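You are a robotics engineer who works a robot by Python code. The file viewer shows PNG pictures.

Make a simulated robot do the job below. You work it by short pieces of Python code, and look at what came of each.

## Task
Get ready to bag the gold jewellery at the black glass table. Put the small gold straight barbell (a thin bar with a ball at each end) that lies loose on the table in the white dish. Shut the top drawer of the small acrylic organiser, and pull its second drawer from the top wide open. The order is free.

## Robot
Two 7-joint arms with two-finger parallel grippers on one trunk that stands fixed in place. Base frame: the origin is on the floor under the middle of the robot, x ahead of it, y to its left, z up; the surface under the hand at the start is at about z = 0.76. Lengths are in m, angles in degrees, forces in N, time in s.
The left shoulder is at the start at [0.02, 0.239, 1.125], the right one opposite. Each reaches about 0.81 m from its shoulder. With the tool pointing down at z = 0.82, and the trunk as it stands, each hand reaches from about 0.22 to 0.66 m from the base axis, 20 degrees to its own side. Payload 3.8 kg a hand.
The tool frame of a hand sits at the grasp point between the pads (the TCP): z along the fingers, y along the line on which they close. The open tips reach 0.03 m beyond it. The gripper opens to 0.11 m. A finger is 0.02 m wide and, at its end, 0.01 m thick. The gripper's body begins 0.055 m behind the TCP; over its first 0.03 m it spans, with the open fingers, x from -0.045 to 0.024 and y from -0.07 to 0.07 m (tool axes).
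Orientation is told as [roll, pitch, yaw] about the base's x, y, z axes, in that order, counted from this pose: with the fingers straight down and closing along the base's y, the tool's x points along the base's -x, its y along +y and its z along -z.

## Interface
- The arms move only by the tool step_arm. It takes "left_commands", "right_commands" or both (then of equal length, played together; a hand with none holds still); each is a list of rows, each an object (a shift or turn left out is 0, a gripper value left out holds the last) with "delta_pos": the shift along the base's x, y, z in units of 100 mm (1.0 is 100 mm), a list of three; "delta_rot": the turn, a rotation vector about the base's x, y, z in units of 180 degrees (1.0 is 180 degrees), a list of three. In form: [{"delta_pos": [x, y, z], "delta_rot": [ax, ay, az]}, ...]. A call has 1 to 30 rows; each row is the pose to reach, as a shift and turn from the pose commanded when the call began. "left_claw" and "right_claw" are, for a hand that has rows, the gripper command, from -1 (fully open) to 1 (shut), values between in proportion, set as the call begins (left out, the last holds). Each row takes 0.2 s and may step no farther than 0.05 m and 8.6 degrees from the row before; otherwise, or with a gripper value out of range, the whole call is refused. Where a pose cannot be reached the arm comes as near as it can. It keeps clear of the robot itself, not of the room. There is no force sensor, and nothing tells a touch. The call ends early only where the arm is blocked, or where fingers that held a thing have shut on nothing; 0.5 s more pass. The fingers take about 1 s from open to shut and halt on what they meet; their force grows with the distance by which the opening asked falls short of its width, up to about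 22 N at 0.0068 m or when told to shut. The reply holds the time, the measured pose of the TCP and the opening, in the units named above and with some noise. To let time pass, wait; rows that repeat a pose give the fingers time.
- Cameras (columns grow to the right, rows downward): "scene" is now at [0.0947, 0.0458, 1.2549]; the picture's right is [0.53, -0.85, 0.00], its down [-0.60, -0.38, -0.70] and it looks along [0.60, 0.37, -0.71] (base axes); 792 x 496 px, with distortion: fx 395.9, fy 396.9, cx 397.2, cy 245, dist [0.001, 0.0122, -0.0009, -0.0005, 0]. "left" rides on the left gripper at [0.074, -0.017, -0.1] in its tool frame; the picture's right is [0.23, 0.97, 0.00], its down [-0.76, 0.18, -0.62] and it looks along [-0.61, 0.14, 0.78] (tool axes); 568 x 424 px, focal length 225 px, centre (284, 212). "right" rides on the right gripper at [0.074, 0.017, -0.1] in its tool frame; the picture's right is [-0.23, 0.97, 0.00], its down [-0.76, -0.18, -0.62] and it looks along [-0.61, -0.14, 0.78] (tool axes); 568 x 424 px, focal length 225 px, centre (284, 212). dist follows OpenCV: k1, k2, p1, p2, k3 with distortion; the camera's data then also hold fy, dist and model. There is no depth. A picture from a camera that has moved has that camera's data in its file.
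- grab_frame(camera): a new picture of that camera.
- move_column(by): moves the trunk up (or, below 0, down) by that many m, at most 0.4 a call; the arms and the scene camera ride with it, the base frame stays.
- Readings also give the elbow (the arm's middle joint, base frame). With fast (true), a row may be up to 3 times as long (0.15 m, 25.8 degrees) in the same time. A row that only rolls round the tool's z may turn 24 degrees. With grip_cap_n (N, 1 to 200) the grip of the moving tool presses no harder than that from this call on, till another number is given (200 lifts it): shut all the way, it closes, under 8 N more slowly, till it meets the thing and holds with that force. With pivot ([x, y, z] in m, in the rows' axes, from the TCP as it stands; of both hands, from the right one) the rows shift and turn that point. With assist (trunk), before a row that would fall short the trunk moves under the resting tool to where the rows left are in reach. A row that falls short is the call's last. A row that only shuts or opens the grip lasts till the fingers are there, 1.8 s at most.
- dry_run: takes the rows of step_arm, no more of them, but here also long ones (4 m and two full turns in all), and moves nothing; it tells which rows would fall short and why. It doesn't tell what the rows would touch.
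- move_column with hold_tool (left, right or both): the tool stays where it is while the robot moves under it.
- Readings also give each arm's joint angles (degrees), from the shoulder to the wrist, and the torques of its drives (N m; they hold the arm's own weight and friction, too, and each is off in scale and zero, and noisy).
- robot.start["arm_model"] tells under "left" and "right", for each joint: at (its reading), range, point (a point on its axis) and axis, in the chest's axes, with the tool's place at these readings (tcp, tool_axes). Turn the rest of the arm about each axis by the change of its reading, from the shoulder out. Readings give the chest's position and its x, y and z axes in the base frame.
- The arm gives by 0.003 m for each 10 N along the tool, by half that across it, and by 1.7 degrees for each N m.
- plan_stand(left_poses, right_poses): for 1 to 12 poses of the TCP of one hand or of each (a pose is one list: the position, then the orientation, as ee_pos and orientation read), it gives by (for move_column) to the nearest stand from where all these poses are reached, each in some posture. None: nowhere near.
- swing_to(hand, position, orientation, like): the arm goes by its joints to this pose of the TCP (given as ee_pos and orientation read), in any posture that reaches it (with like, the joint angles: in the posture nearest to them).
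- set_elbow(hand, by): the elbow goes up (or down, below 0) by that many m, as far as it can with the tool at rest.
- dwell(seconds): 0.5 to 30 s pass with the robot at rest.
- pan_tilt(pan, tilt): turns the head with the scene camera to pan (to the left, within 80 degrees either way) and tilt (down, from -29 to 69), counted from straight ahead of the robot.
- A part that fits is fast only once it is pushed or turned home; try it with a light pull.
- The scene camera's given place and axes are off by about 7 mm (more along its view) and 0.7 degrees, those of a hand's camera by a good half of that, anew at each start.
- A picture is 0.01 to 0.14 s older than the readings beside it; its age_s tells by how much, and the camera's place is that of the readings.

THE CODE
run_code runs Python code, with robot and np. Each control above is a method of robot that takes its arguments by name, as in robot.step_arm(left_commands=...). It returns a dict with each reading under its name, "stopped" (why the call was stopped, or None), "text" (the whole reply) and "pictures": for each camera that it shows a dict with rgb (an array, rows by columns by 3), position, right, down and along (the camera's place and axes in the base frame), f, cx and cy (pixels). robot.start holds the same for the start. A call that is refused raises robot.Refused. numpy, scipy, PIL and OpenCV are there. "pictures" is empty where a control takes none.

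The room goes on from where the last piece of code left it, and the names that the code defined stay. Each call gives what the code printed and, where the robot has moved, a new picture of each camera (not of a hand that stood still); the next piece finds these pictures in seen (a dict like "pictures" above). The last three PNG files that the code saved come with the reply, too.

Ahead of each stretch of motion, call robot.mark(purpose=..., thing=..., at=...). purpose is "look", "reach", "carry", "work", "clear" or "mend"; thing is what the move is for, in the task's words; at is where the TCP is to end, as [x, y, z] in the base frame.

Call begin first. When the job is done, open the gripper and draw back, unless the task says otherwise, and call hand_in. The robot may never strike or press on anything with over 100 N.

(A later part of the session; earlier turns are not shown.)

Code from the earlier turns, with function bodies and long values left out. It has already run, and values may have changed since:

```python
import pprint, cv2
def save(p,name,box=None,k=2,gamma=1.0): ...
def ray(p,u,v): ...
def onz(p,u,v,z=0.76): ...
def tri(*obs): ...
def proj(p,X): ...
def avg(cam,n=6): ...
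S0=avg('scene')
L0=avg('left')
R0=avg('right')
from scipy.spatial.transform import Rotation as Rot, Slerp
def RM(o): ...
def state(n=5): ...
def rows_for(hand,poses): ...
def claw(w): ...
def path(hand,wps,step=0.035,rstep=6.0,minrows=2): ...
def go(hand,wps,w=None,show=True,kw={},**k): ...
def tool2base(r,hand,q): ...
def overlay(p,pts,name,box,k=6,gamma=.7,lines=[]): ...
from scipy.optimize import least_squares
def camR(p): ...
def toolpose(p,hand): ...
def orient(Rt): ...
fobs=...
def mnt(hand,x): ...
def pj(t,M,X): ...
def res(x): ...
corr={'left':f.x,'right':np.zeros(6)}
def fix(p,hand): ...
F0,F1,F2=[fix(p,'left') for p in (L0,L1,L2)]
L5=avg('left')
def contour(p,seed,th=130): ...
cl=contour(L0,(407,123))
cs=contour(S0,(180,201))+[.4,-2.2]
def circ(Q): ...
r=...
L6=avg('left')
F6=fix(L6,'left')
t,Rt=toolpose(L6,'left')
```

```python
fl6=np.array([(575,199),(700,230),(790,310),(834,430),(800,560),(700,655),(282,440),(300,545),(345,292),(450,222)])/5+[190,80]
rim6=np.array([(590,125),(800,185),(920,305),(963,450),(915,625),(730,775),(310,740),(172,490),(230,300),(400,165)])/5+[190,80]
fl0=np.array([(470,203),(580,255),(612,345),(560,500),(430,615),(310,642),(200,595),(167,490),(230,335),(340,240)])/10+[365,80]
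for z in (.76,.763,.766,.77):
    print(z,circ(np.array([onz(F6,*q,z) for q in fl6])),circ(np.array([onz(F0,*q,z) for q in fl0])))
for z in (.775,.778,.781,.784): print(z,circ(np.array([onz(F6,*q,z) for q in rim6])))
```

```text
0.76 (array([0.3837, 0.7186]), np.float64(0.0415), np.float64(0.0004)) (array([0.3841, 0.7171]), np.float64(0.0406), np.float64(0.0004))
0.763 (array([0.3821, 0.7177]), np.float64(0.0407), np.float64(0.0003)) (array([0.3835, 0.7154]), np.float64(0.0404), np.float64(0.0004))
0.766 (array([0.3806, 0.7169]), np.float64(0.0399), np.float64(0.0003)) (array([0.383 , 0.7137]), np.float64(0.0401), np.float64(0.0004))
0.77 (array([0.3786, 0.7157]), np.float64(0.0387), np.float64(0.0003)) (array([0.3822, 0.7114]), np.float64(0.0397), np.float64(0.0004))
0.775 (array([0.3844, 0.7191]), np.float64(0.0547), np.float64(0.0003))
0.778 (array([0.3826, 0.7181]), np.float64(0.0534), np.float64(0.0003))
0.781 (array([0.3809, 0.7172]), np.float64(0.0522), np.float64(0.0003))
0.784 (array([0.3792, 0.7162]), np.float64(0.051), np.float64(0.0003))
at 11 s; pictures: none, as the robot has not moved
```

```python
r=go('left',[([.376,.709,.7925],[0,0,8])],step=.007)
robot.mark(purpose='clear',thing='small gold straight barbell',at=[.29,.60,.95])
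r=go('left',[([.376,.709,.7925],[0,0,8])],w=.024,minrows=3)
L7=avg('left')
t,Rt=toolpose(L7,'left');print(t.round(4),orient(Rt))
save(L7,'a.png',(190,80,410,270),k=5,gamma=1.2)
```

```text
4 rows; stopped None | cmd [0.376  0.709  0.7925] pos [0.3776, 0.7098, 0.794] [-0.1, 0.0, 8.0] w 0.0049 
 q [46.4, 63.7, -37.7, 36.3, 70.1, -82.5, -26.6] tq [8.83, 11.22, 5.01, 1.57, 0.18, -0.1, 0.19] elbow [0.1509, 0.5222, 1.0341] chest [-0.0005, 0.0009, 1.1262]
3 rows; stopped None | cmd [0.376  0.709  0.7925] pos [0.3776, 0.7098, 0.794] [-0.1, 0.0, 8.0] w 0.0236 
 q [46.3, 63.8, -37.6, 36.5, 70.1, -82.5, -26.5] tq [9.39, 10.98, 5.17, 1.16, 0.07, -0.08, 0.09] elbow [0.1509, 0.5222, 1.0341] chest [-0.0004, 0.001, 1.1262]
[0.3777 0.7094 0.7947] [ 0.12 -0.02  7.96]
at 13 s; pictures: scene, left, a.png
```

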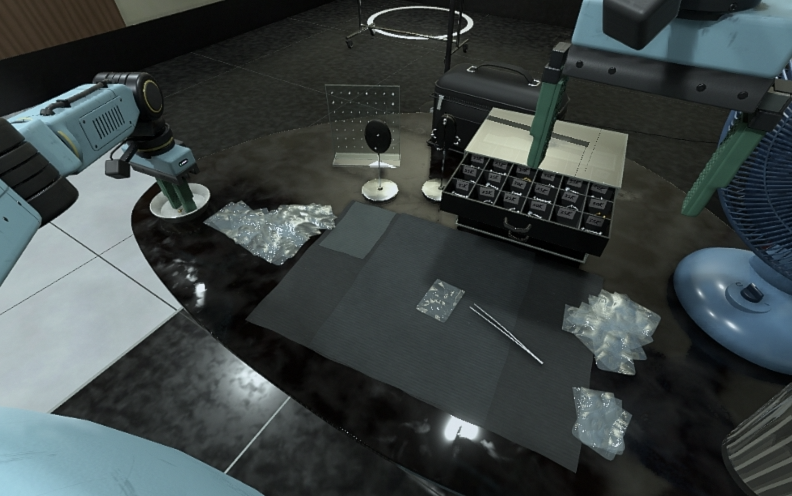

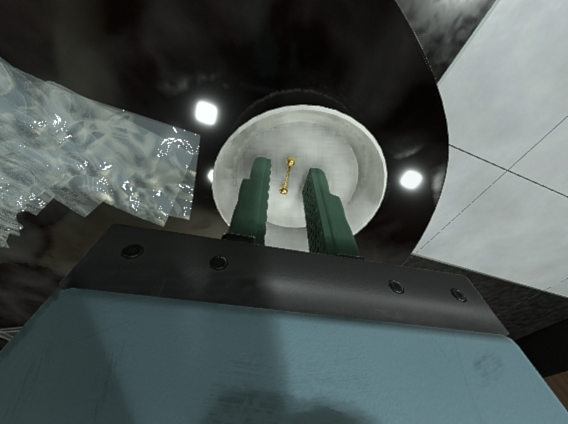

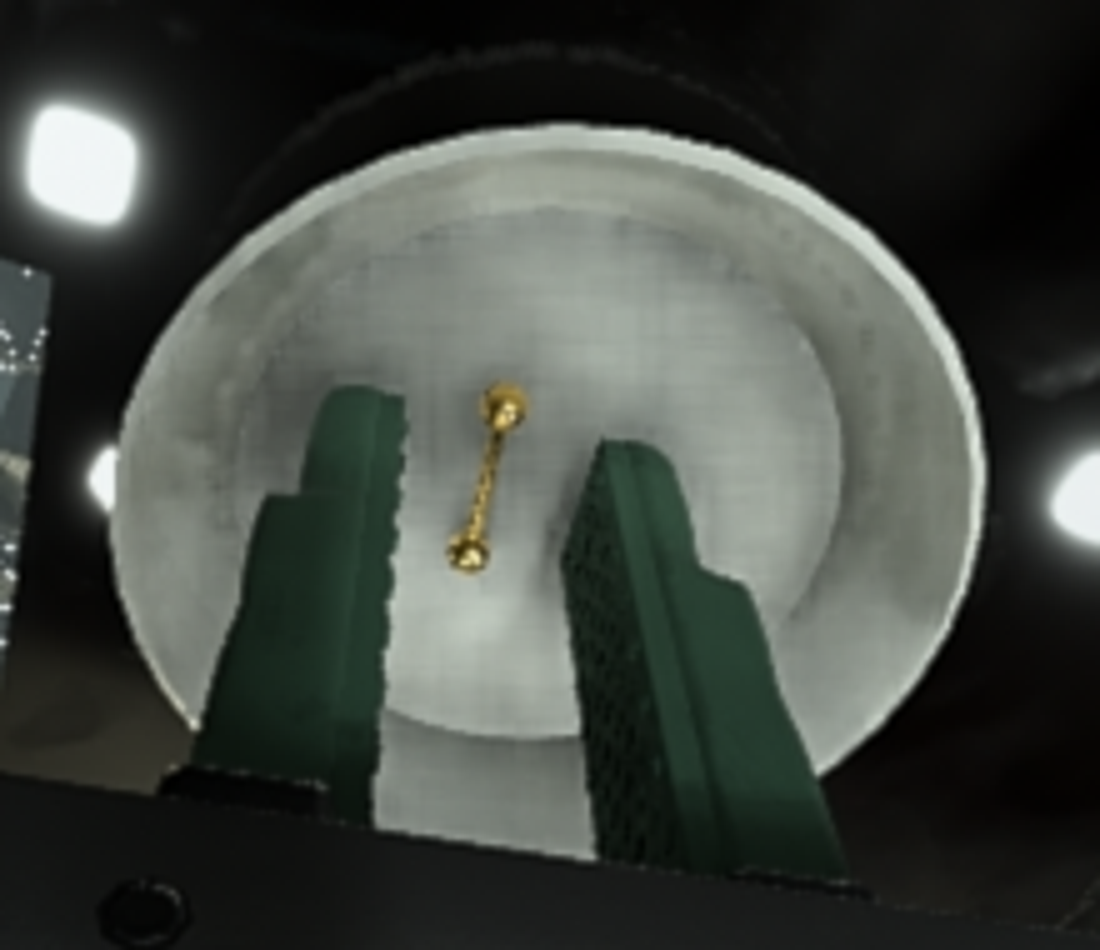

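```python
robot.mark(purpose='clear',thing='white dish',at=[.37,.53,1.0])
wl=[([.372,.703,.835],[0,0,8]),([.37,.53,1.0],[0,0,-10])]
OR=[0,-65,7]
wr=[([.435,.095,.95],[0,-50,5.5]),([.468,.112,.892],OR)]
print(robot.dry_run(left_commands=rows_for('left',path('left',wl)))['text'])
d=robot.dry_run(right_commands=rows_for('right',path('right',wr)+[([.61,.129,.892],OR),([.58,.125,.86],OR),([.61,.129,.86],OR),([.48,.113,.86],OR),([.42,.106,.88],OR)]))['text'];print(d)
r=go('left',wl,w=.04,kw={'grip_cap_n':200})
if 'every row' in d:
    robot.mark(purpose='reach',thing='top drawer of the acrylic organiser',at=[.50,.116,.892])
    r=go('right',wr,w=.06)
    R1=avg('right');S4=avg('scene');L8=avg('left')
    t,Rt=toolpose(R1,'right');print(t.round(4),orient(Rt))
    save(R1,'a.png',(100,40,480,280),k=4,gamma=.55)
```

```text
every row is in reach
every row is in reach
10 rows; stopped None | cmd [0.37 0.53 1.  ] pos [0.3701, 0.5297, 1.0009] [0.3, -0.1, -10.0] w 0.0397 
 q [46.4, 80.2, -28.3, 95.9, 84.6, -108.8, 1.1] tq [7.5, 9.28, 7.71, -0.15, 0.2, -0.04, 0.09] elbow [0.0885, 0.5569, 1.0968] chest [-0.0004, 0.0011, 1.1262]
12 rows; stopped None | cmd [0.468 0.112 0.892] pos [0.4673, 0.1128, 0.8916] [0.4, -65.2, 6.5] w 0.0598 
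 q [89.2, -7.2, -116.9, 96.6, -158.5, 85.8, -62.5] tq [12.88, -0.86, 6.17, -0.16, -0.79, 0.3, -0.1] elbow [0.3365, -0.1762, 1.1076] chest [0.0006, 0.0003, 1.1244]
[0.4686 0.1131 0.8933] [  0.63 -65.16   6.3 ]
at 18 s; pictures: scene, right, left, a.png
```

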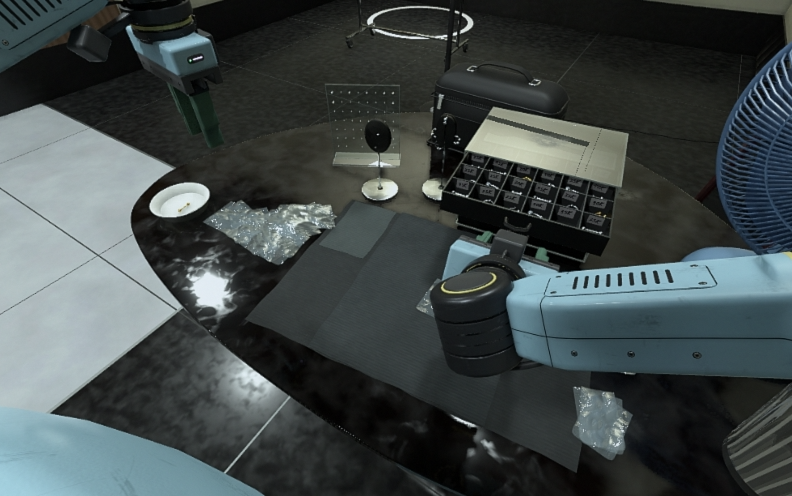

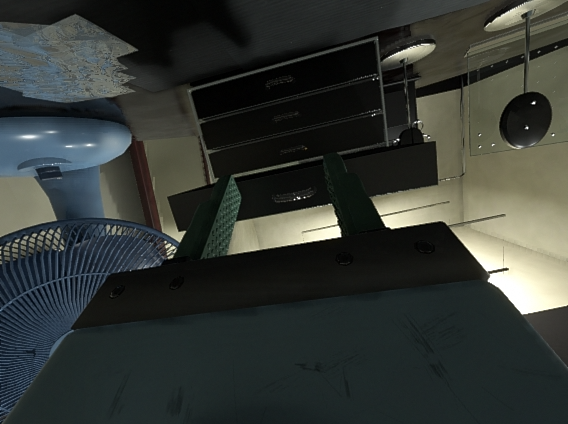

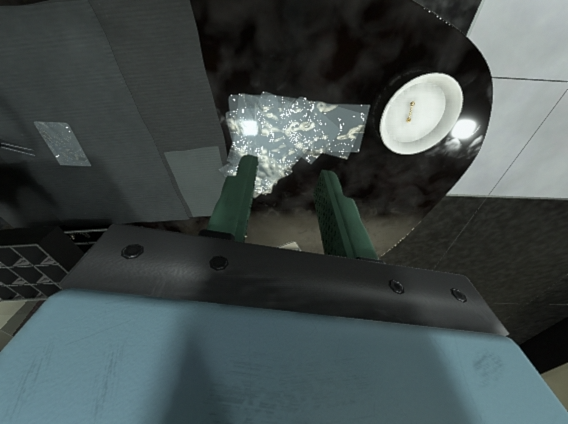

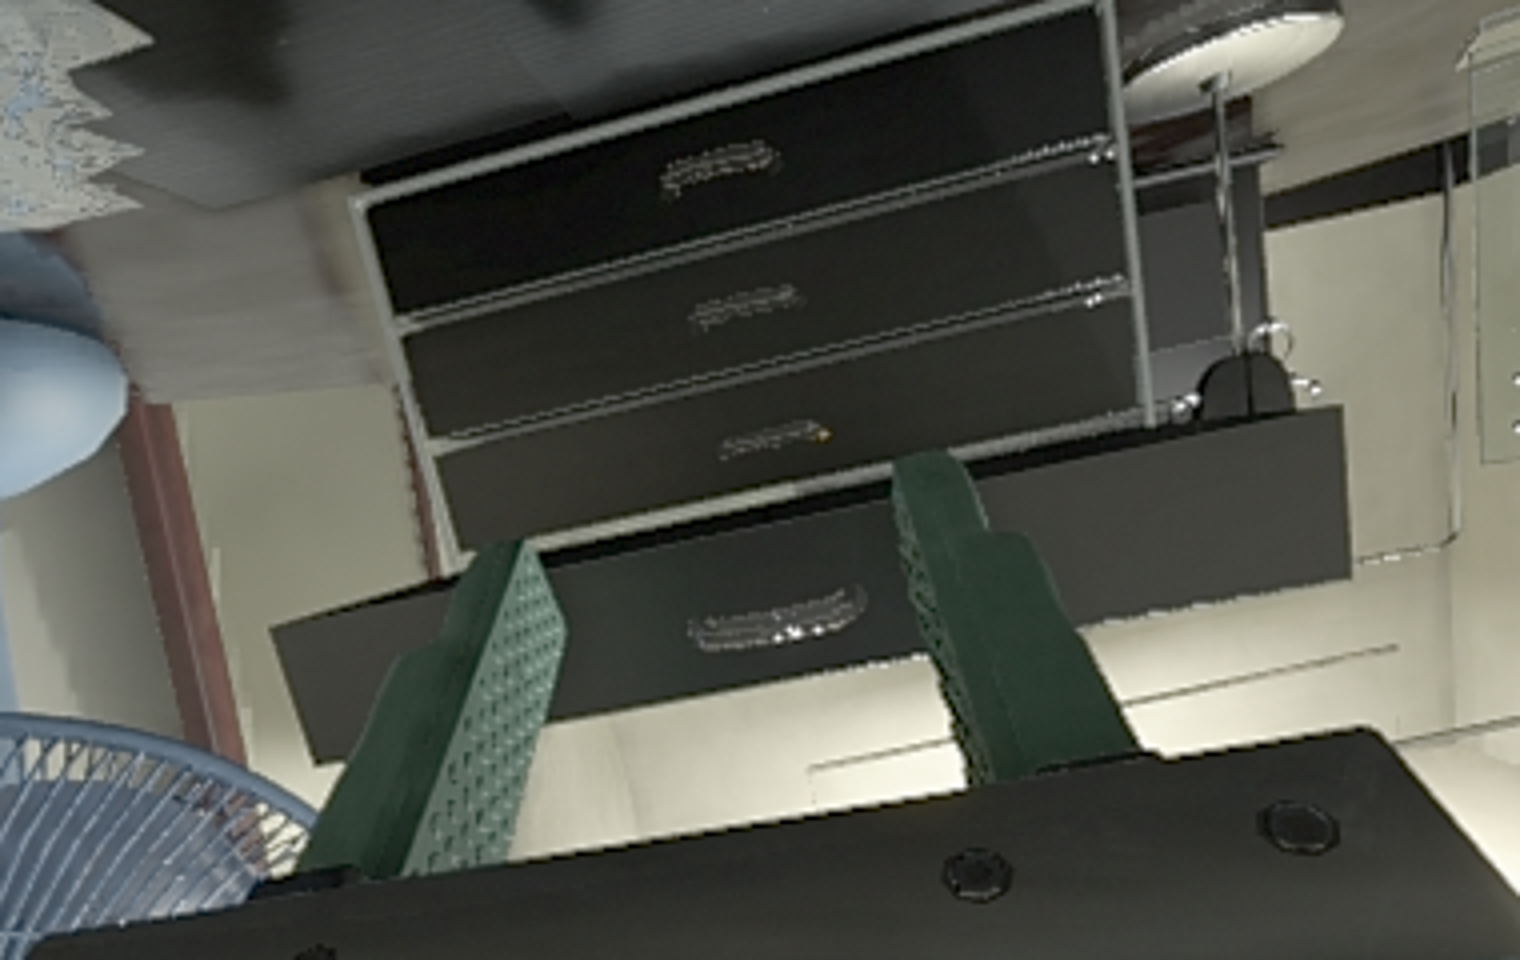

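```python
save(R0,'a.png',(170,130,400,230),k=7,gamma=.6)
save(R1,'b.png',(160,25,450,240),k=6,gamma=.5)
save(S4,'c.png',(430,95,640,275),k=7,gamma=.55)
```

```text
at 18 s; pictures: a.png, b.png, c.png
```

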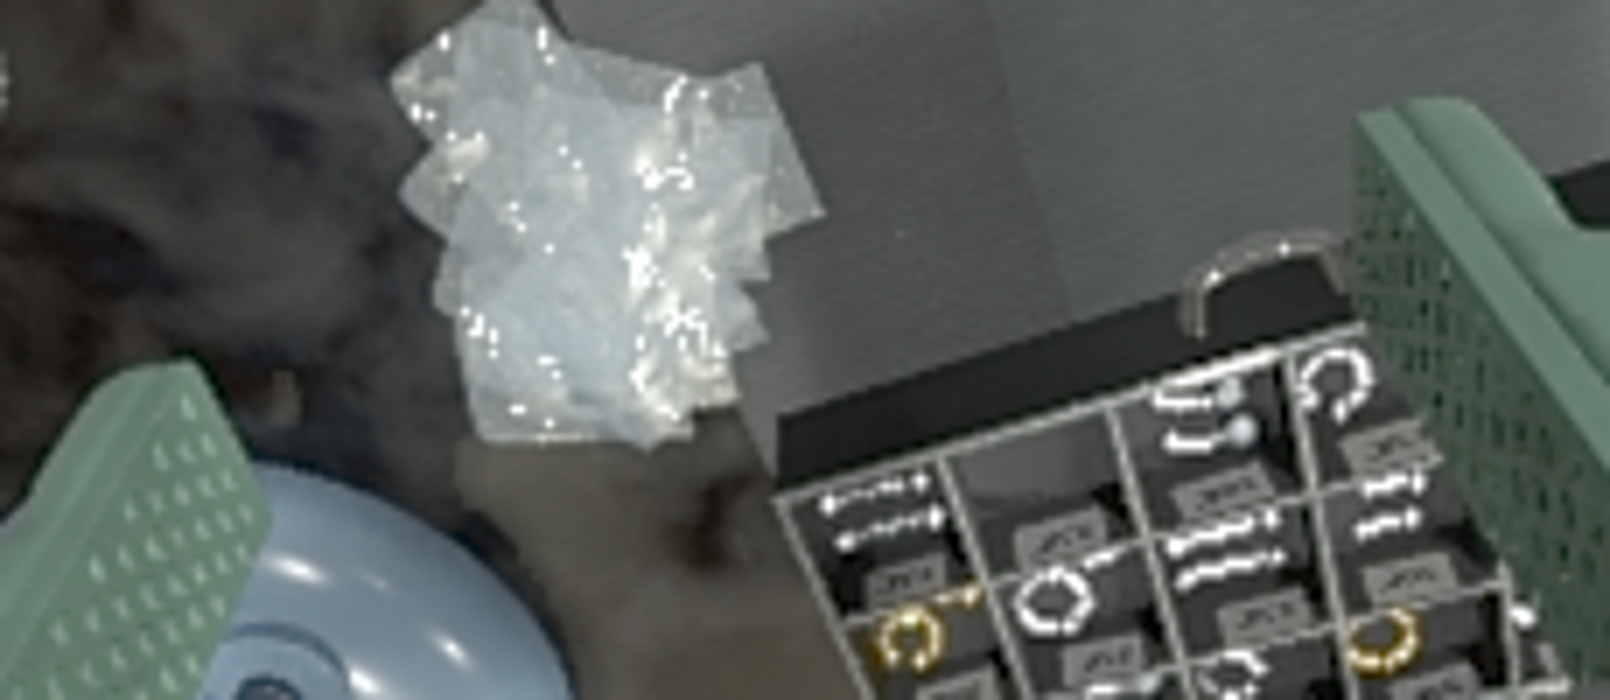

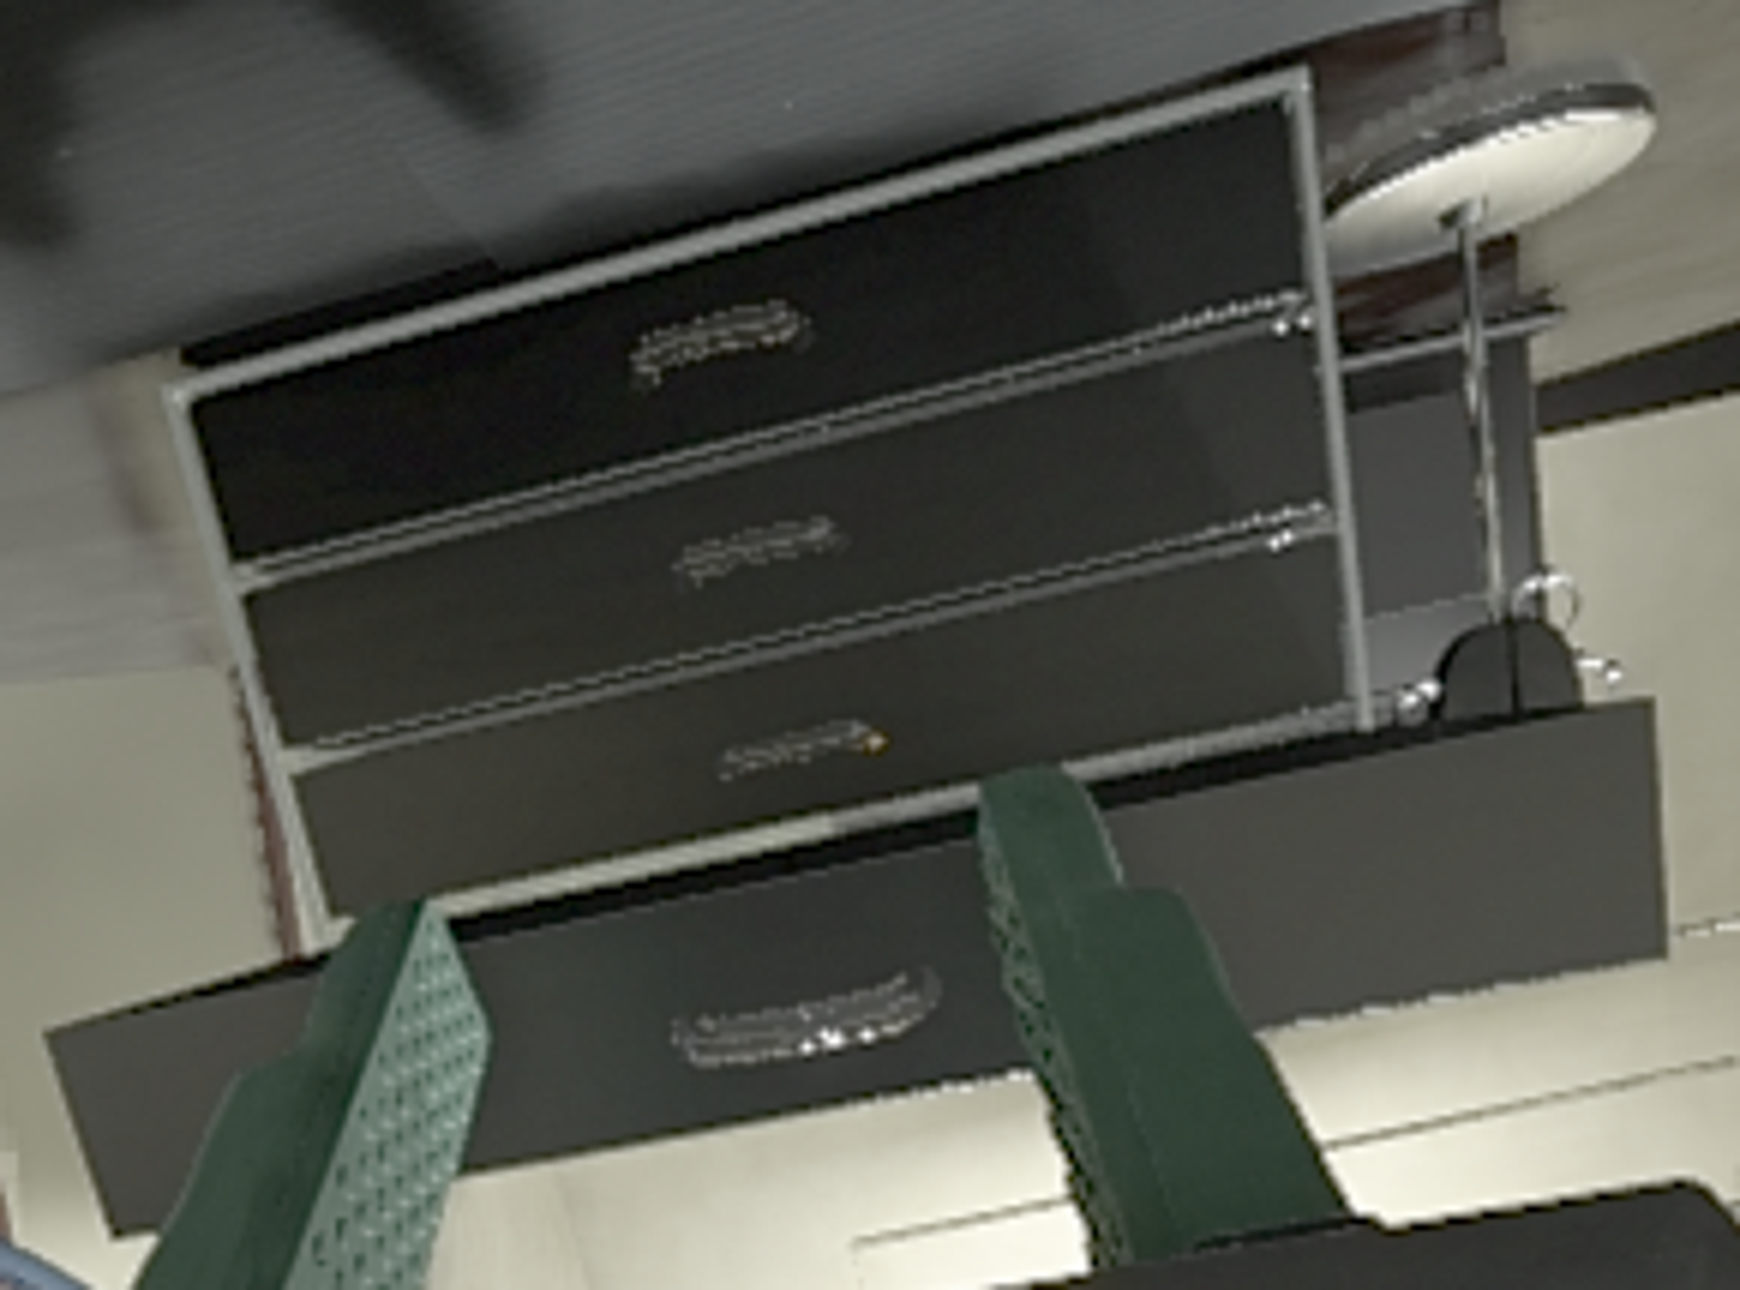

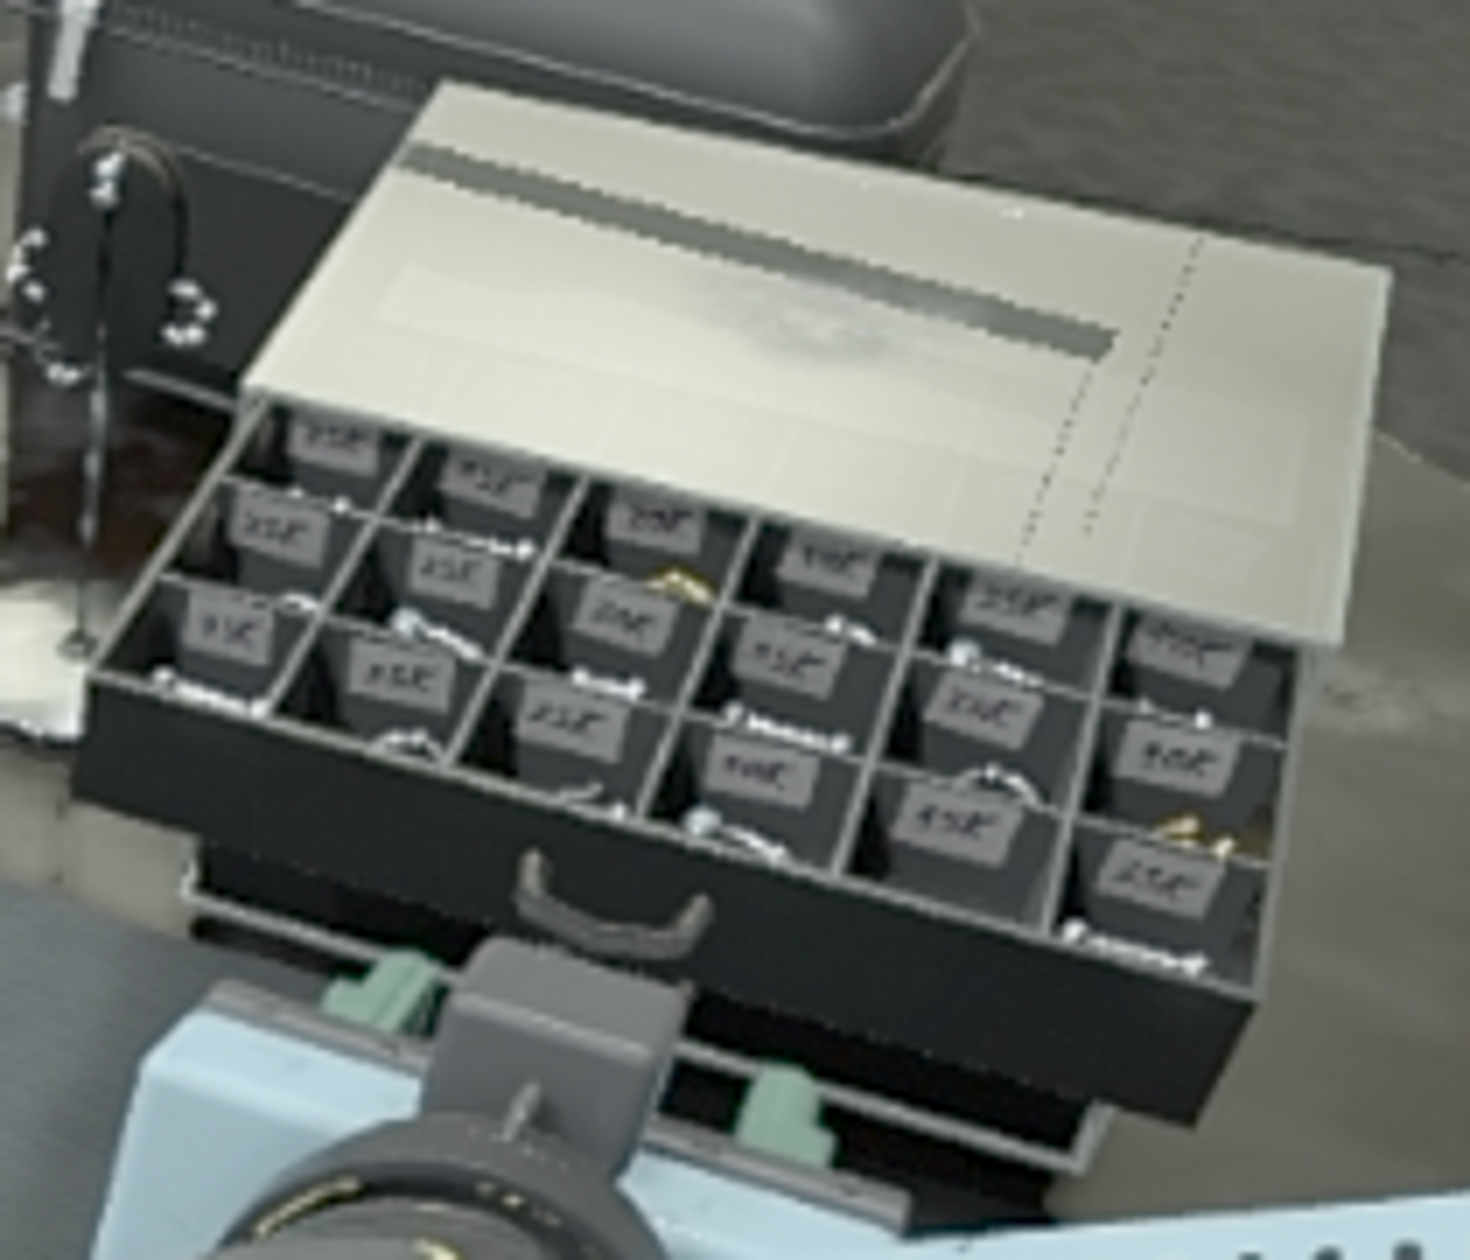

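```python
def px(box,k,*q): return np.array(box)+np.array(q)/k
fr=[([.01,.055,.03],px((170,130),7,1355,115)),([.01,-.055,.03],px((170,130),7,194,358)),([-.01,-.055,.03],px((170,130),7,274,515)),([-.01,.055,.03],px((170,130),7,1352,300)),
    ([.01,.03,.03],px((160,25),6,979,783)),([.01,-.03,.03],px((160,25),6,436,898)),([-.01,-.03,.03],px((160,25),6,493,1035))]
names=['cx','cy','yaw','W','H','D','w','z0','z1','op']
g0=np.array([.635,.131,np.radians(7),.117,.91,.16,.112,.872,.904,.1])
def G(g,a,b,z):
    c,s_=np.cos(g[2]),np.sin(g[2]);return np.array([g[0]+a*c-b*s_,g[1]+a*s_+b*c,z])
def model(g):
    _,_,_,W,H,D,w,z0,z1,op=g
    return dict(dTL=G(g,-op,w,z1),dTR=G(g,-op,-w,z1),dBL=G(g,-op,w,z0),dBR=G(g,-op,-w,z0),cBL=G(g,0,W,.7603),cBR=G(g,0,-W,.7603),cTL=G(g,0,W,H),cTR=G(g,0,-W,H),bTL=G(g,D,W,H),bTR=G(g,D,-W,H))
b1=((160,25),6);b4=((430,95),7)
obs=[('right',R1,'dTL',px(*b1,1668,958)),('right',R1,'dBL',px(*b1,1655,697)),('right',R1,'dBR',px(*b1,45,1033)),('right',R1,'dTR',px(*b1,112,1240)),
('right',R1,'cBL',px(*b1,1309,64)),('right',R1,'cBR',px(*b1,162,386)),
('right',R0,'dTL',(438.7,153.9)),('right',R0,'dBL',(425.8,145)),('right',R0,'dTR',px((170,130),7,772,494)),('right',R0,'dBR',px((170,130),7,780,415)),
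('left',L0,'dTL',(99.5,171.5)),('left',L0,'dBL',(111,161.7)),
('scene',S4,'dTL',px(*b4,86,672)),('scene',S4,'dBL',px(*b4,71,797)),('scene',S4,'dTR',px(*b4,1262,1002)),('scene',S4,'dBR',px(*b4,1195,1127)),
('scene',S4,'cTL',px(*b4,243,380)),('scene',S4,'cTR',px(*b4,1343,640)),('scene',S4,'bTL',px(*b4,443,80)),('scene',S4,'bTR',px(*b4,1392,270)),('scene',S4,'cBL',px(*b4,181,903)),('scene',S4,'cBR',px(*b4,1083,1176))]
def sfix(p,x):
    q=dict(p);C=Rot.from_rotvec(x[3:]).as_matrix()@camR(p);q.update(position=p['position']+x[:3],right=C[:,0],down=C[:,1],along=C[:,2]);return q
def projd(p,X):
    if 'dist' not in p: return proj(p,X)
    c=camR(p).T@(np.array(X)-p['position'])
    K=np.array([[p['f'],0,p['cx']],[0,p['fy'],p['cy']],[0,0,1]])
    return cv2.projectPoints(c[None],np.zeros(3),np.zeros(3),K,np.array(p['dist']))[0][0,0]
def res(x):
    corr['right']=x[:6];corr['left']=x[6:12];corr['scene']=x[12:18];m=model(x[18:]);o=[]
    for h,fo in (('right',fr),('left',fobs)):
        t,M=mnt(h,corr[h]);o+=[(pj(t,M,X)-uv)/.8 for X,uv in fo];o+=[corr[h][:3]/.0025,corr[h][3:]/np.radians(.3)]
    o+=[x[12:15]/.005,x[15:18]/np.radians(.5)]
    for h,p,n,uv in obs:
        q=sfix(p,corr['scene']) if h=='scene' else fix(p,h)
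        o.append((projd(q,m[n])-uv)/.6)
    return np.concatenate(o)
f=least_squares(res,np.r_[np.zeros(18),g0],x_scale=.01);res(f.x)
g=f.x[18:];print(f.x[:18].round(4));print(dict(zip(names,g.round(4))),np.degrees(g[2]));print(f.fun.round(1))
print(np.sqrt(np.diag(np.linalg.inv(f.jac.T@f.jac)))[18:].round(4))
U=np.array([np.cos(g[2]),np.sin(g[2]),0]);V=np.array([-U[1],U[0],0]);C0=np.array([g[0],g[1],0])
def loc(X): d=np.array(X)-C0;return np.array([d@U,d@V,d[2]]).round(4)
def onfront(p,uv,a=0):
    o,d=ray(p,*uv);return loc(o+d*((C0+a*U-o)@U)/(d@U))
Q1=fix(R1,'right');Q0=fix(R0,'right');QS=sfix(S4,corr['scene'])
print('2nd drawer corners',[onfront(Q1,px(*b1,*q)) for q in [(292,776),(330,918),(1332,537),(1348,695)]])
print('2nd handle',[onfront(Q1,px(*b1,*q),-.004) for q in [(718,770),(888,738)]])
print('top handle',[onfront(Q1,px(*b1,*q),-g[9]-.004) for q in [(672,1032),(940,988)]])
zh=(g[7]+g[8])/2
print('handle outline R0',[loc(onz(Q0,*px((170,130),7,*q),zh))+[g[9],0,0] for q in [(1185,335),(1183,300),(1205,268),(1250,242),(1300,231),(1335,238)]])
print('handle outline S',[loc(onz(QS,*px(*b4,*q),zh))+[g[9],0,0] for q in [(520,857),(514,900),(545,925),(600,950),(650,958),(688,950),(714,905)]])
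print('tcp',loc(toolpose(R1,'right')[0]))
```

```text
[ 0.      0.0022 -0.0032 -0.0042 -0.     -0.0055 -0.003  -0.0015  0.0004
 -0.0021  0.0005  0.0059  0.006   0.0005 -0.004   0.0072 -0.0106  0.0131]
{'cx': np.float64(0.6388), 'cy': np.float64(0.1394), 'yaw': np.float64(0.1242), 'W': np.float64(0.1154), 'H': np.float64(0.9168), 'D': np.float64(0.1635), 'w': np.float64(0.1105), 'z0': np.float64(0.88), 'z1': np.float64(0.9123), 'op': np.float64(0.1127)} 7.117792393348853
[-0.7 -0.1  0.3 -0.3  1.4  0.5  0.1  2.  -0.9 -0.8 -0.1 -1.2  0.5  0.3
  0.   0.9 -1.3 -0.8 -0.  -1.1  0.4 -0.8 -0.7 -1.1 -0.9  1.1  0.5 -1.1
  0.6  2.  -0.1 -0.6 -0.1  1.3 -1.2 -0.6  0.2 -0.4  0.1  1.1  1.2  0.1
 -0.8  0.8 -1.2  1.5  0.3 -0.7  0.   0.5 -0.4  0.2  0.  -0.1 -1.  -0.3
 -0.7 -1.   0.1  0.7  1.1 -0.4  1.3  0.8 -0.4  0.3 -1.5 -0.2  1.6 -0.5
  0.1  0.6  0.8  0.6 -0.3 -0.3 -0.1  0.2  0.5 -0.2  0.3  0.2  0.1  0.4
 -0.3 -0.2 -1.5 -0.9  0.2 -0.7]
[0.0017 0.0005 0.0028 0.0006 0.001  0.0028 0.0004 0.0004 0.0004 0.0014]
2nd drawer corners [array([-0.    , -0.1105,  0.8424]), array([-0.    , -0.1109,  0.8741]), array([-0.    ,  0.1115,  0.8425]), array([0.    , 0.1114, 0.8731])]
2nd handle [array([-0.004 , -0.0172,  0.8609]), array([-0.004,  0.019,  0.862])]
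top handle [array([-0.1167, -0.0184,  0.8968]), array([-0.1167,  0.0183,  0.8979])]
handle outline R0 [array([ 6.18984379e-04, -1.82000000e-02,  8.96200000e-01]), array([-0.00778102, -0.017     ,  0.8962    ]), array([-0.01358102, -0.0112    ,  0.8962    ]), array([-0.01638102, -0.0015    ,  0.8962    ]), array([-0.01528102,  0.0085    ,  0.8962    ]), array([-0.01128102,  0.015     ,  0.8962    ])]
handle outline S [array([0.00211898, 0.0195    , 0.8962    ]), array([-0.01088102,  0.0173    ,  0.8962    ]), array([-0.01538102,  0.0101    ,  0.8962    ]), array([-0.01788102, -0.001     ,  0.8962    ]), array([-0.01598102, -0.01      ,  0.8962    ]), array([-0.01068102, -0.016     ,  0.8962    ]), array([ 0.00421898, -0.0177    ,  0.8962    ])]
tcp [-0.1722 -0.005   0.8933]
at 18 s; pictures: none, as the robot has not moved
```

```python
OFF=np.array([.0016,.0005,.0012]);OR=[0,-65,7.1]
def W(a,b,z): return C0+a*U+b*V+[0,0,z]-OFF
robot.mark(purpose='work',thing='top drawer of the acrylic organiser',at=W(-.0314,0,.8985).tolist())
r=go('right',[(W(-.149,0,.8985),OR),(W(-.035,0,.8985),OR)],step=.009)
R2=avg('right');S5=avg('scene')
t,Rt=toolpose(R2,'right');print(loc(t),orient(Rt))
save(R2,'a.png',(60,0,568,280),k=3,gamma=.55)
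save(S5,'b.png',(430,95,660,275),k=6,gamma=.55)
```

```text
17 rows; stopped None | cmd [0.6025 0.1346 0.8973] pos [0.6035, 0.135, 0.898] [0.3, -65.1, 6.6] w 0.0598 
 q [86.8, -12.9, -116.4, 62.0, -154.2, 60.1, -75.3] tq [14.52, -2.01, 5.13, -2.0, -0.9, 0.05, -0.17] elbow [0.3264, -0.139, 1.097] chest [0.0006, 0.0003, 1.1244]
[-3.570e-02  3.000e-04  8.978e-01] [  0.32 -65.07   6.46]
at 22 s; pictures: scene, right, a.png, b.png
```

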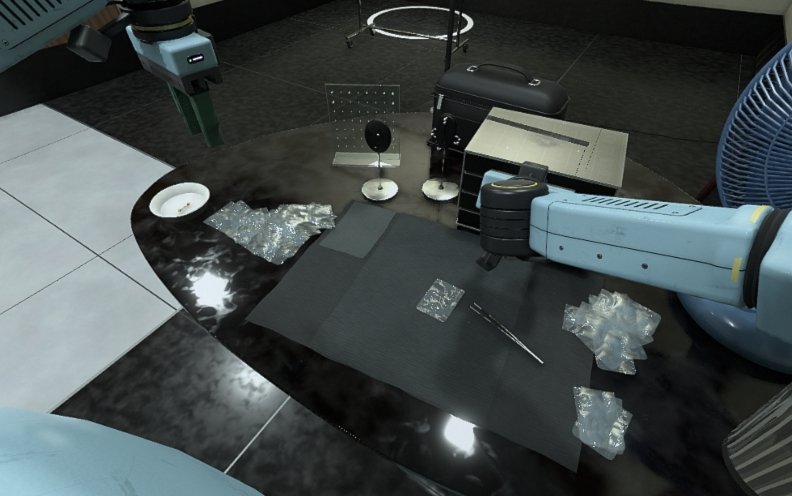

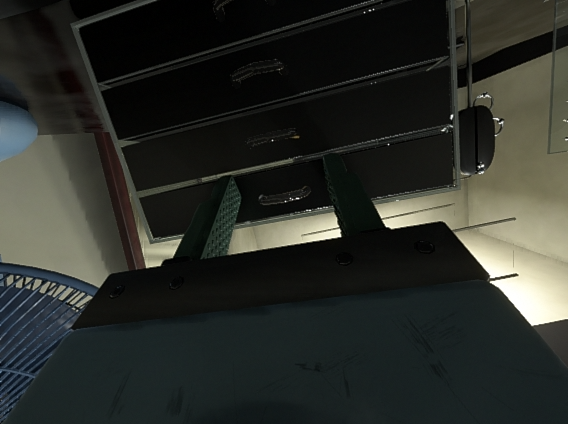

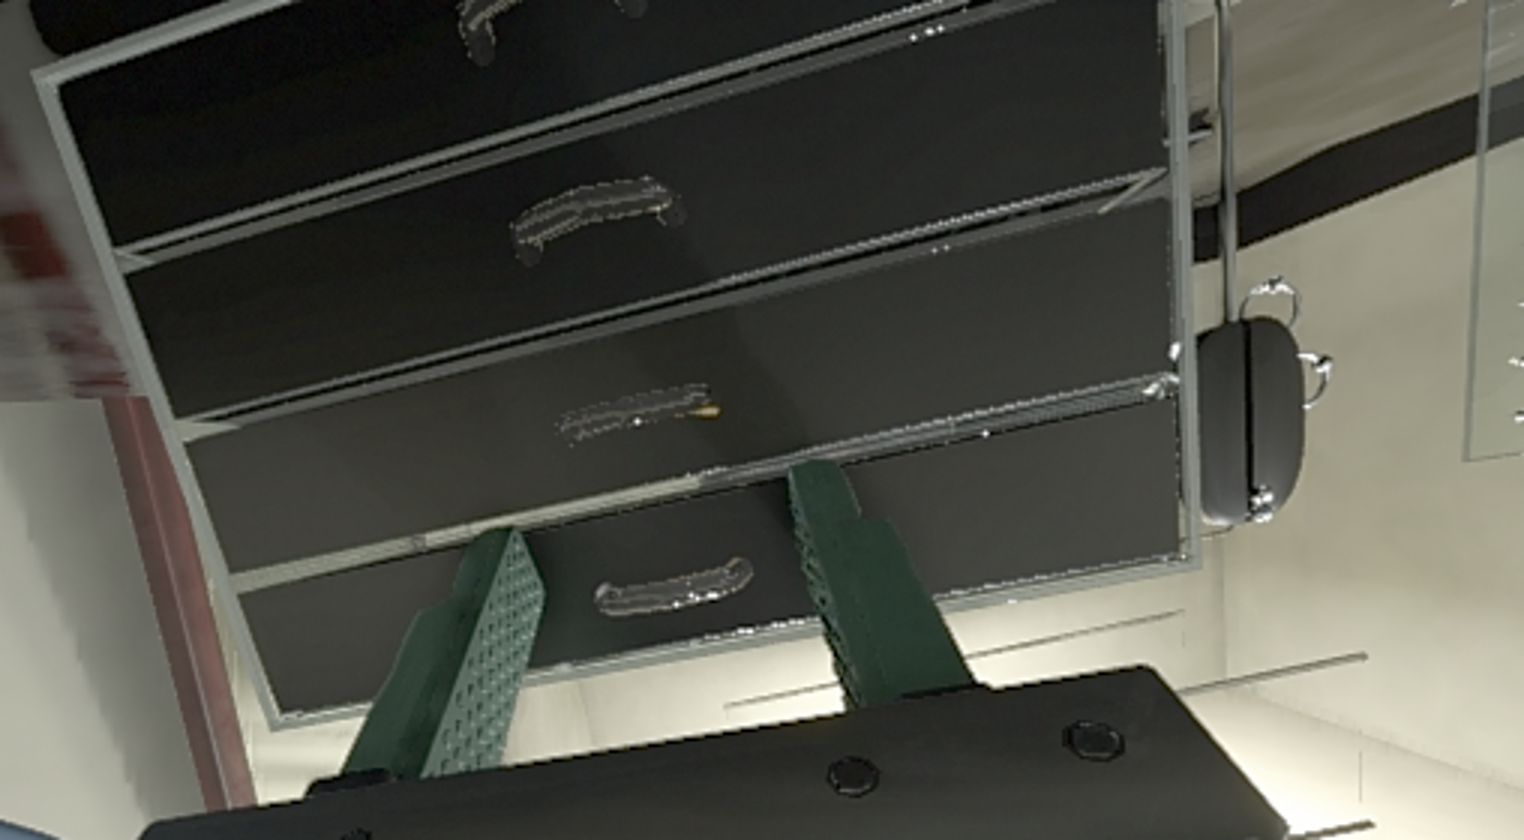

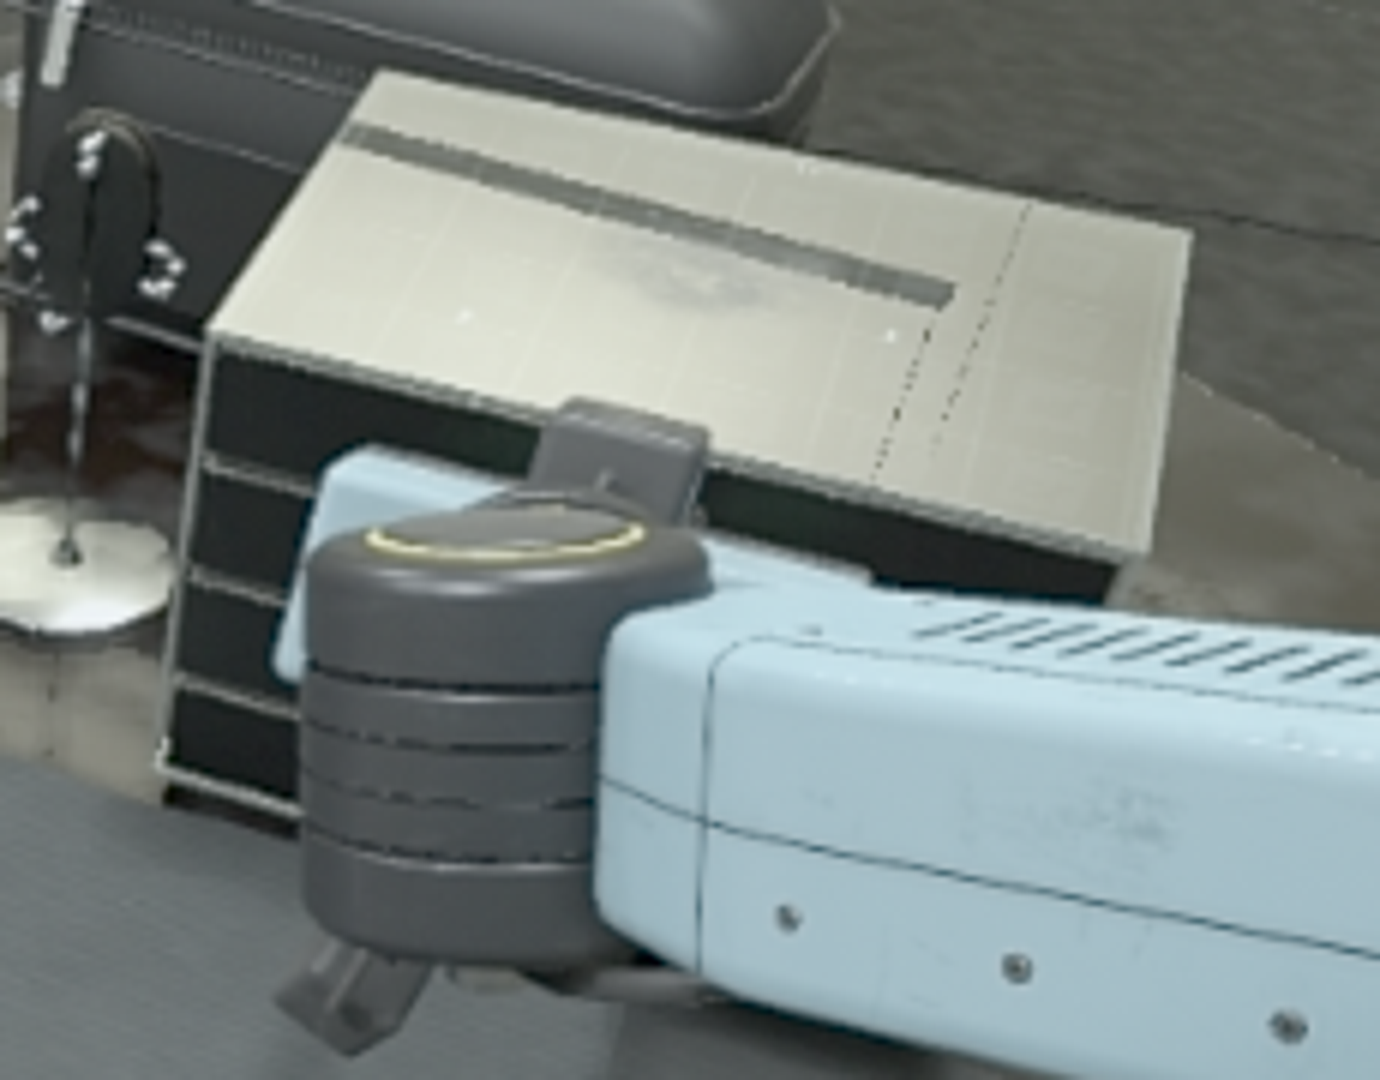

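```python
Q2=fix(R2,'right');b2=((60,0),3)
print('cab',[onfront(Q2,px(*b2,*q)) for q in [(31,73),(271,732),(1201,567)]])
print('2nd',[onfront(Q2,px(*b2,*q)) for q in [(185,443),(230,575),(1168,200),(1175,375)]])
print('top',[onfront(Q2,px(*b2,*q)) for q in [(238,596),(280,715),(1177,398),(1180,556)]])
print('handles',[onfront(Q2,px(*b2,*q),-.002) for q in [(555,432),(718,402),(595,596),(753,569)]])
r=go('right',[(W(-.0305,0,.8985),OR)],step=.004)
R3=avg('right');S6=avg('scene')
t,Rt=toolpose(R3,'right');print(loc(t),orient(Rt))
save(R3,'a.png',(60,0,568,280),k=3,gamma=.55)
save(S6,'b.png',(430,95,660,275),k=6,gamma=.55)
```

```text
cab [array([-0.    , -0.1169,  0.7598]), array([-0.    , -0.1168,  0.9176]), array([0.    , 0.1168, 0.9169])]
2nd [array([-0.    , -0.1118,  0.8412]), array([-0.    , -0.1124,  0.8745]), array([-0.    ,  0.1129,  0.8412]), array([0.    , 0.1129, 0.8748])]
top [array([ 0.    , -0.1123,  0.8801]), array([-0.    , -0.1125,  0.9133]), array([-0.    ,  0.1132,  0.8796]), array([0.    , 0.1126, 0.9136])]
handles [array([-0.002 , -0.0196,  0.8583]), array([-0.002 ,  0.0182,  0.8599]), array([-0.002 , -0.0193,  0.8974]), array([-0.002 ,  0.0192,  0.8981])]
3 rows; stopped None | cmd [0.607  0.1351 0.8973] pos [0.605, 0.1352, 0.8965] [0.3, -65.1, 6.7] w 0.0598 
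 q [86.6, -13.3, -116.4, 61.1, -154.1, 59.6, -75.7] tq [15.32, -1.02, 5.39, -1.57, -1.06, 0.06, -0.09] elbow [0.3251, -0.1407, 1.0941] chest [0.0001, 0.0002, 1.1244]
[-3.270e-02  2.000e-04  8.991e-01] [  0.65 -65.03   6.25]
at 23 s; pictures: scene, a.png, b.png
```

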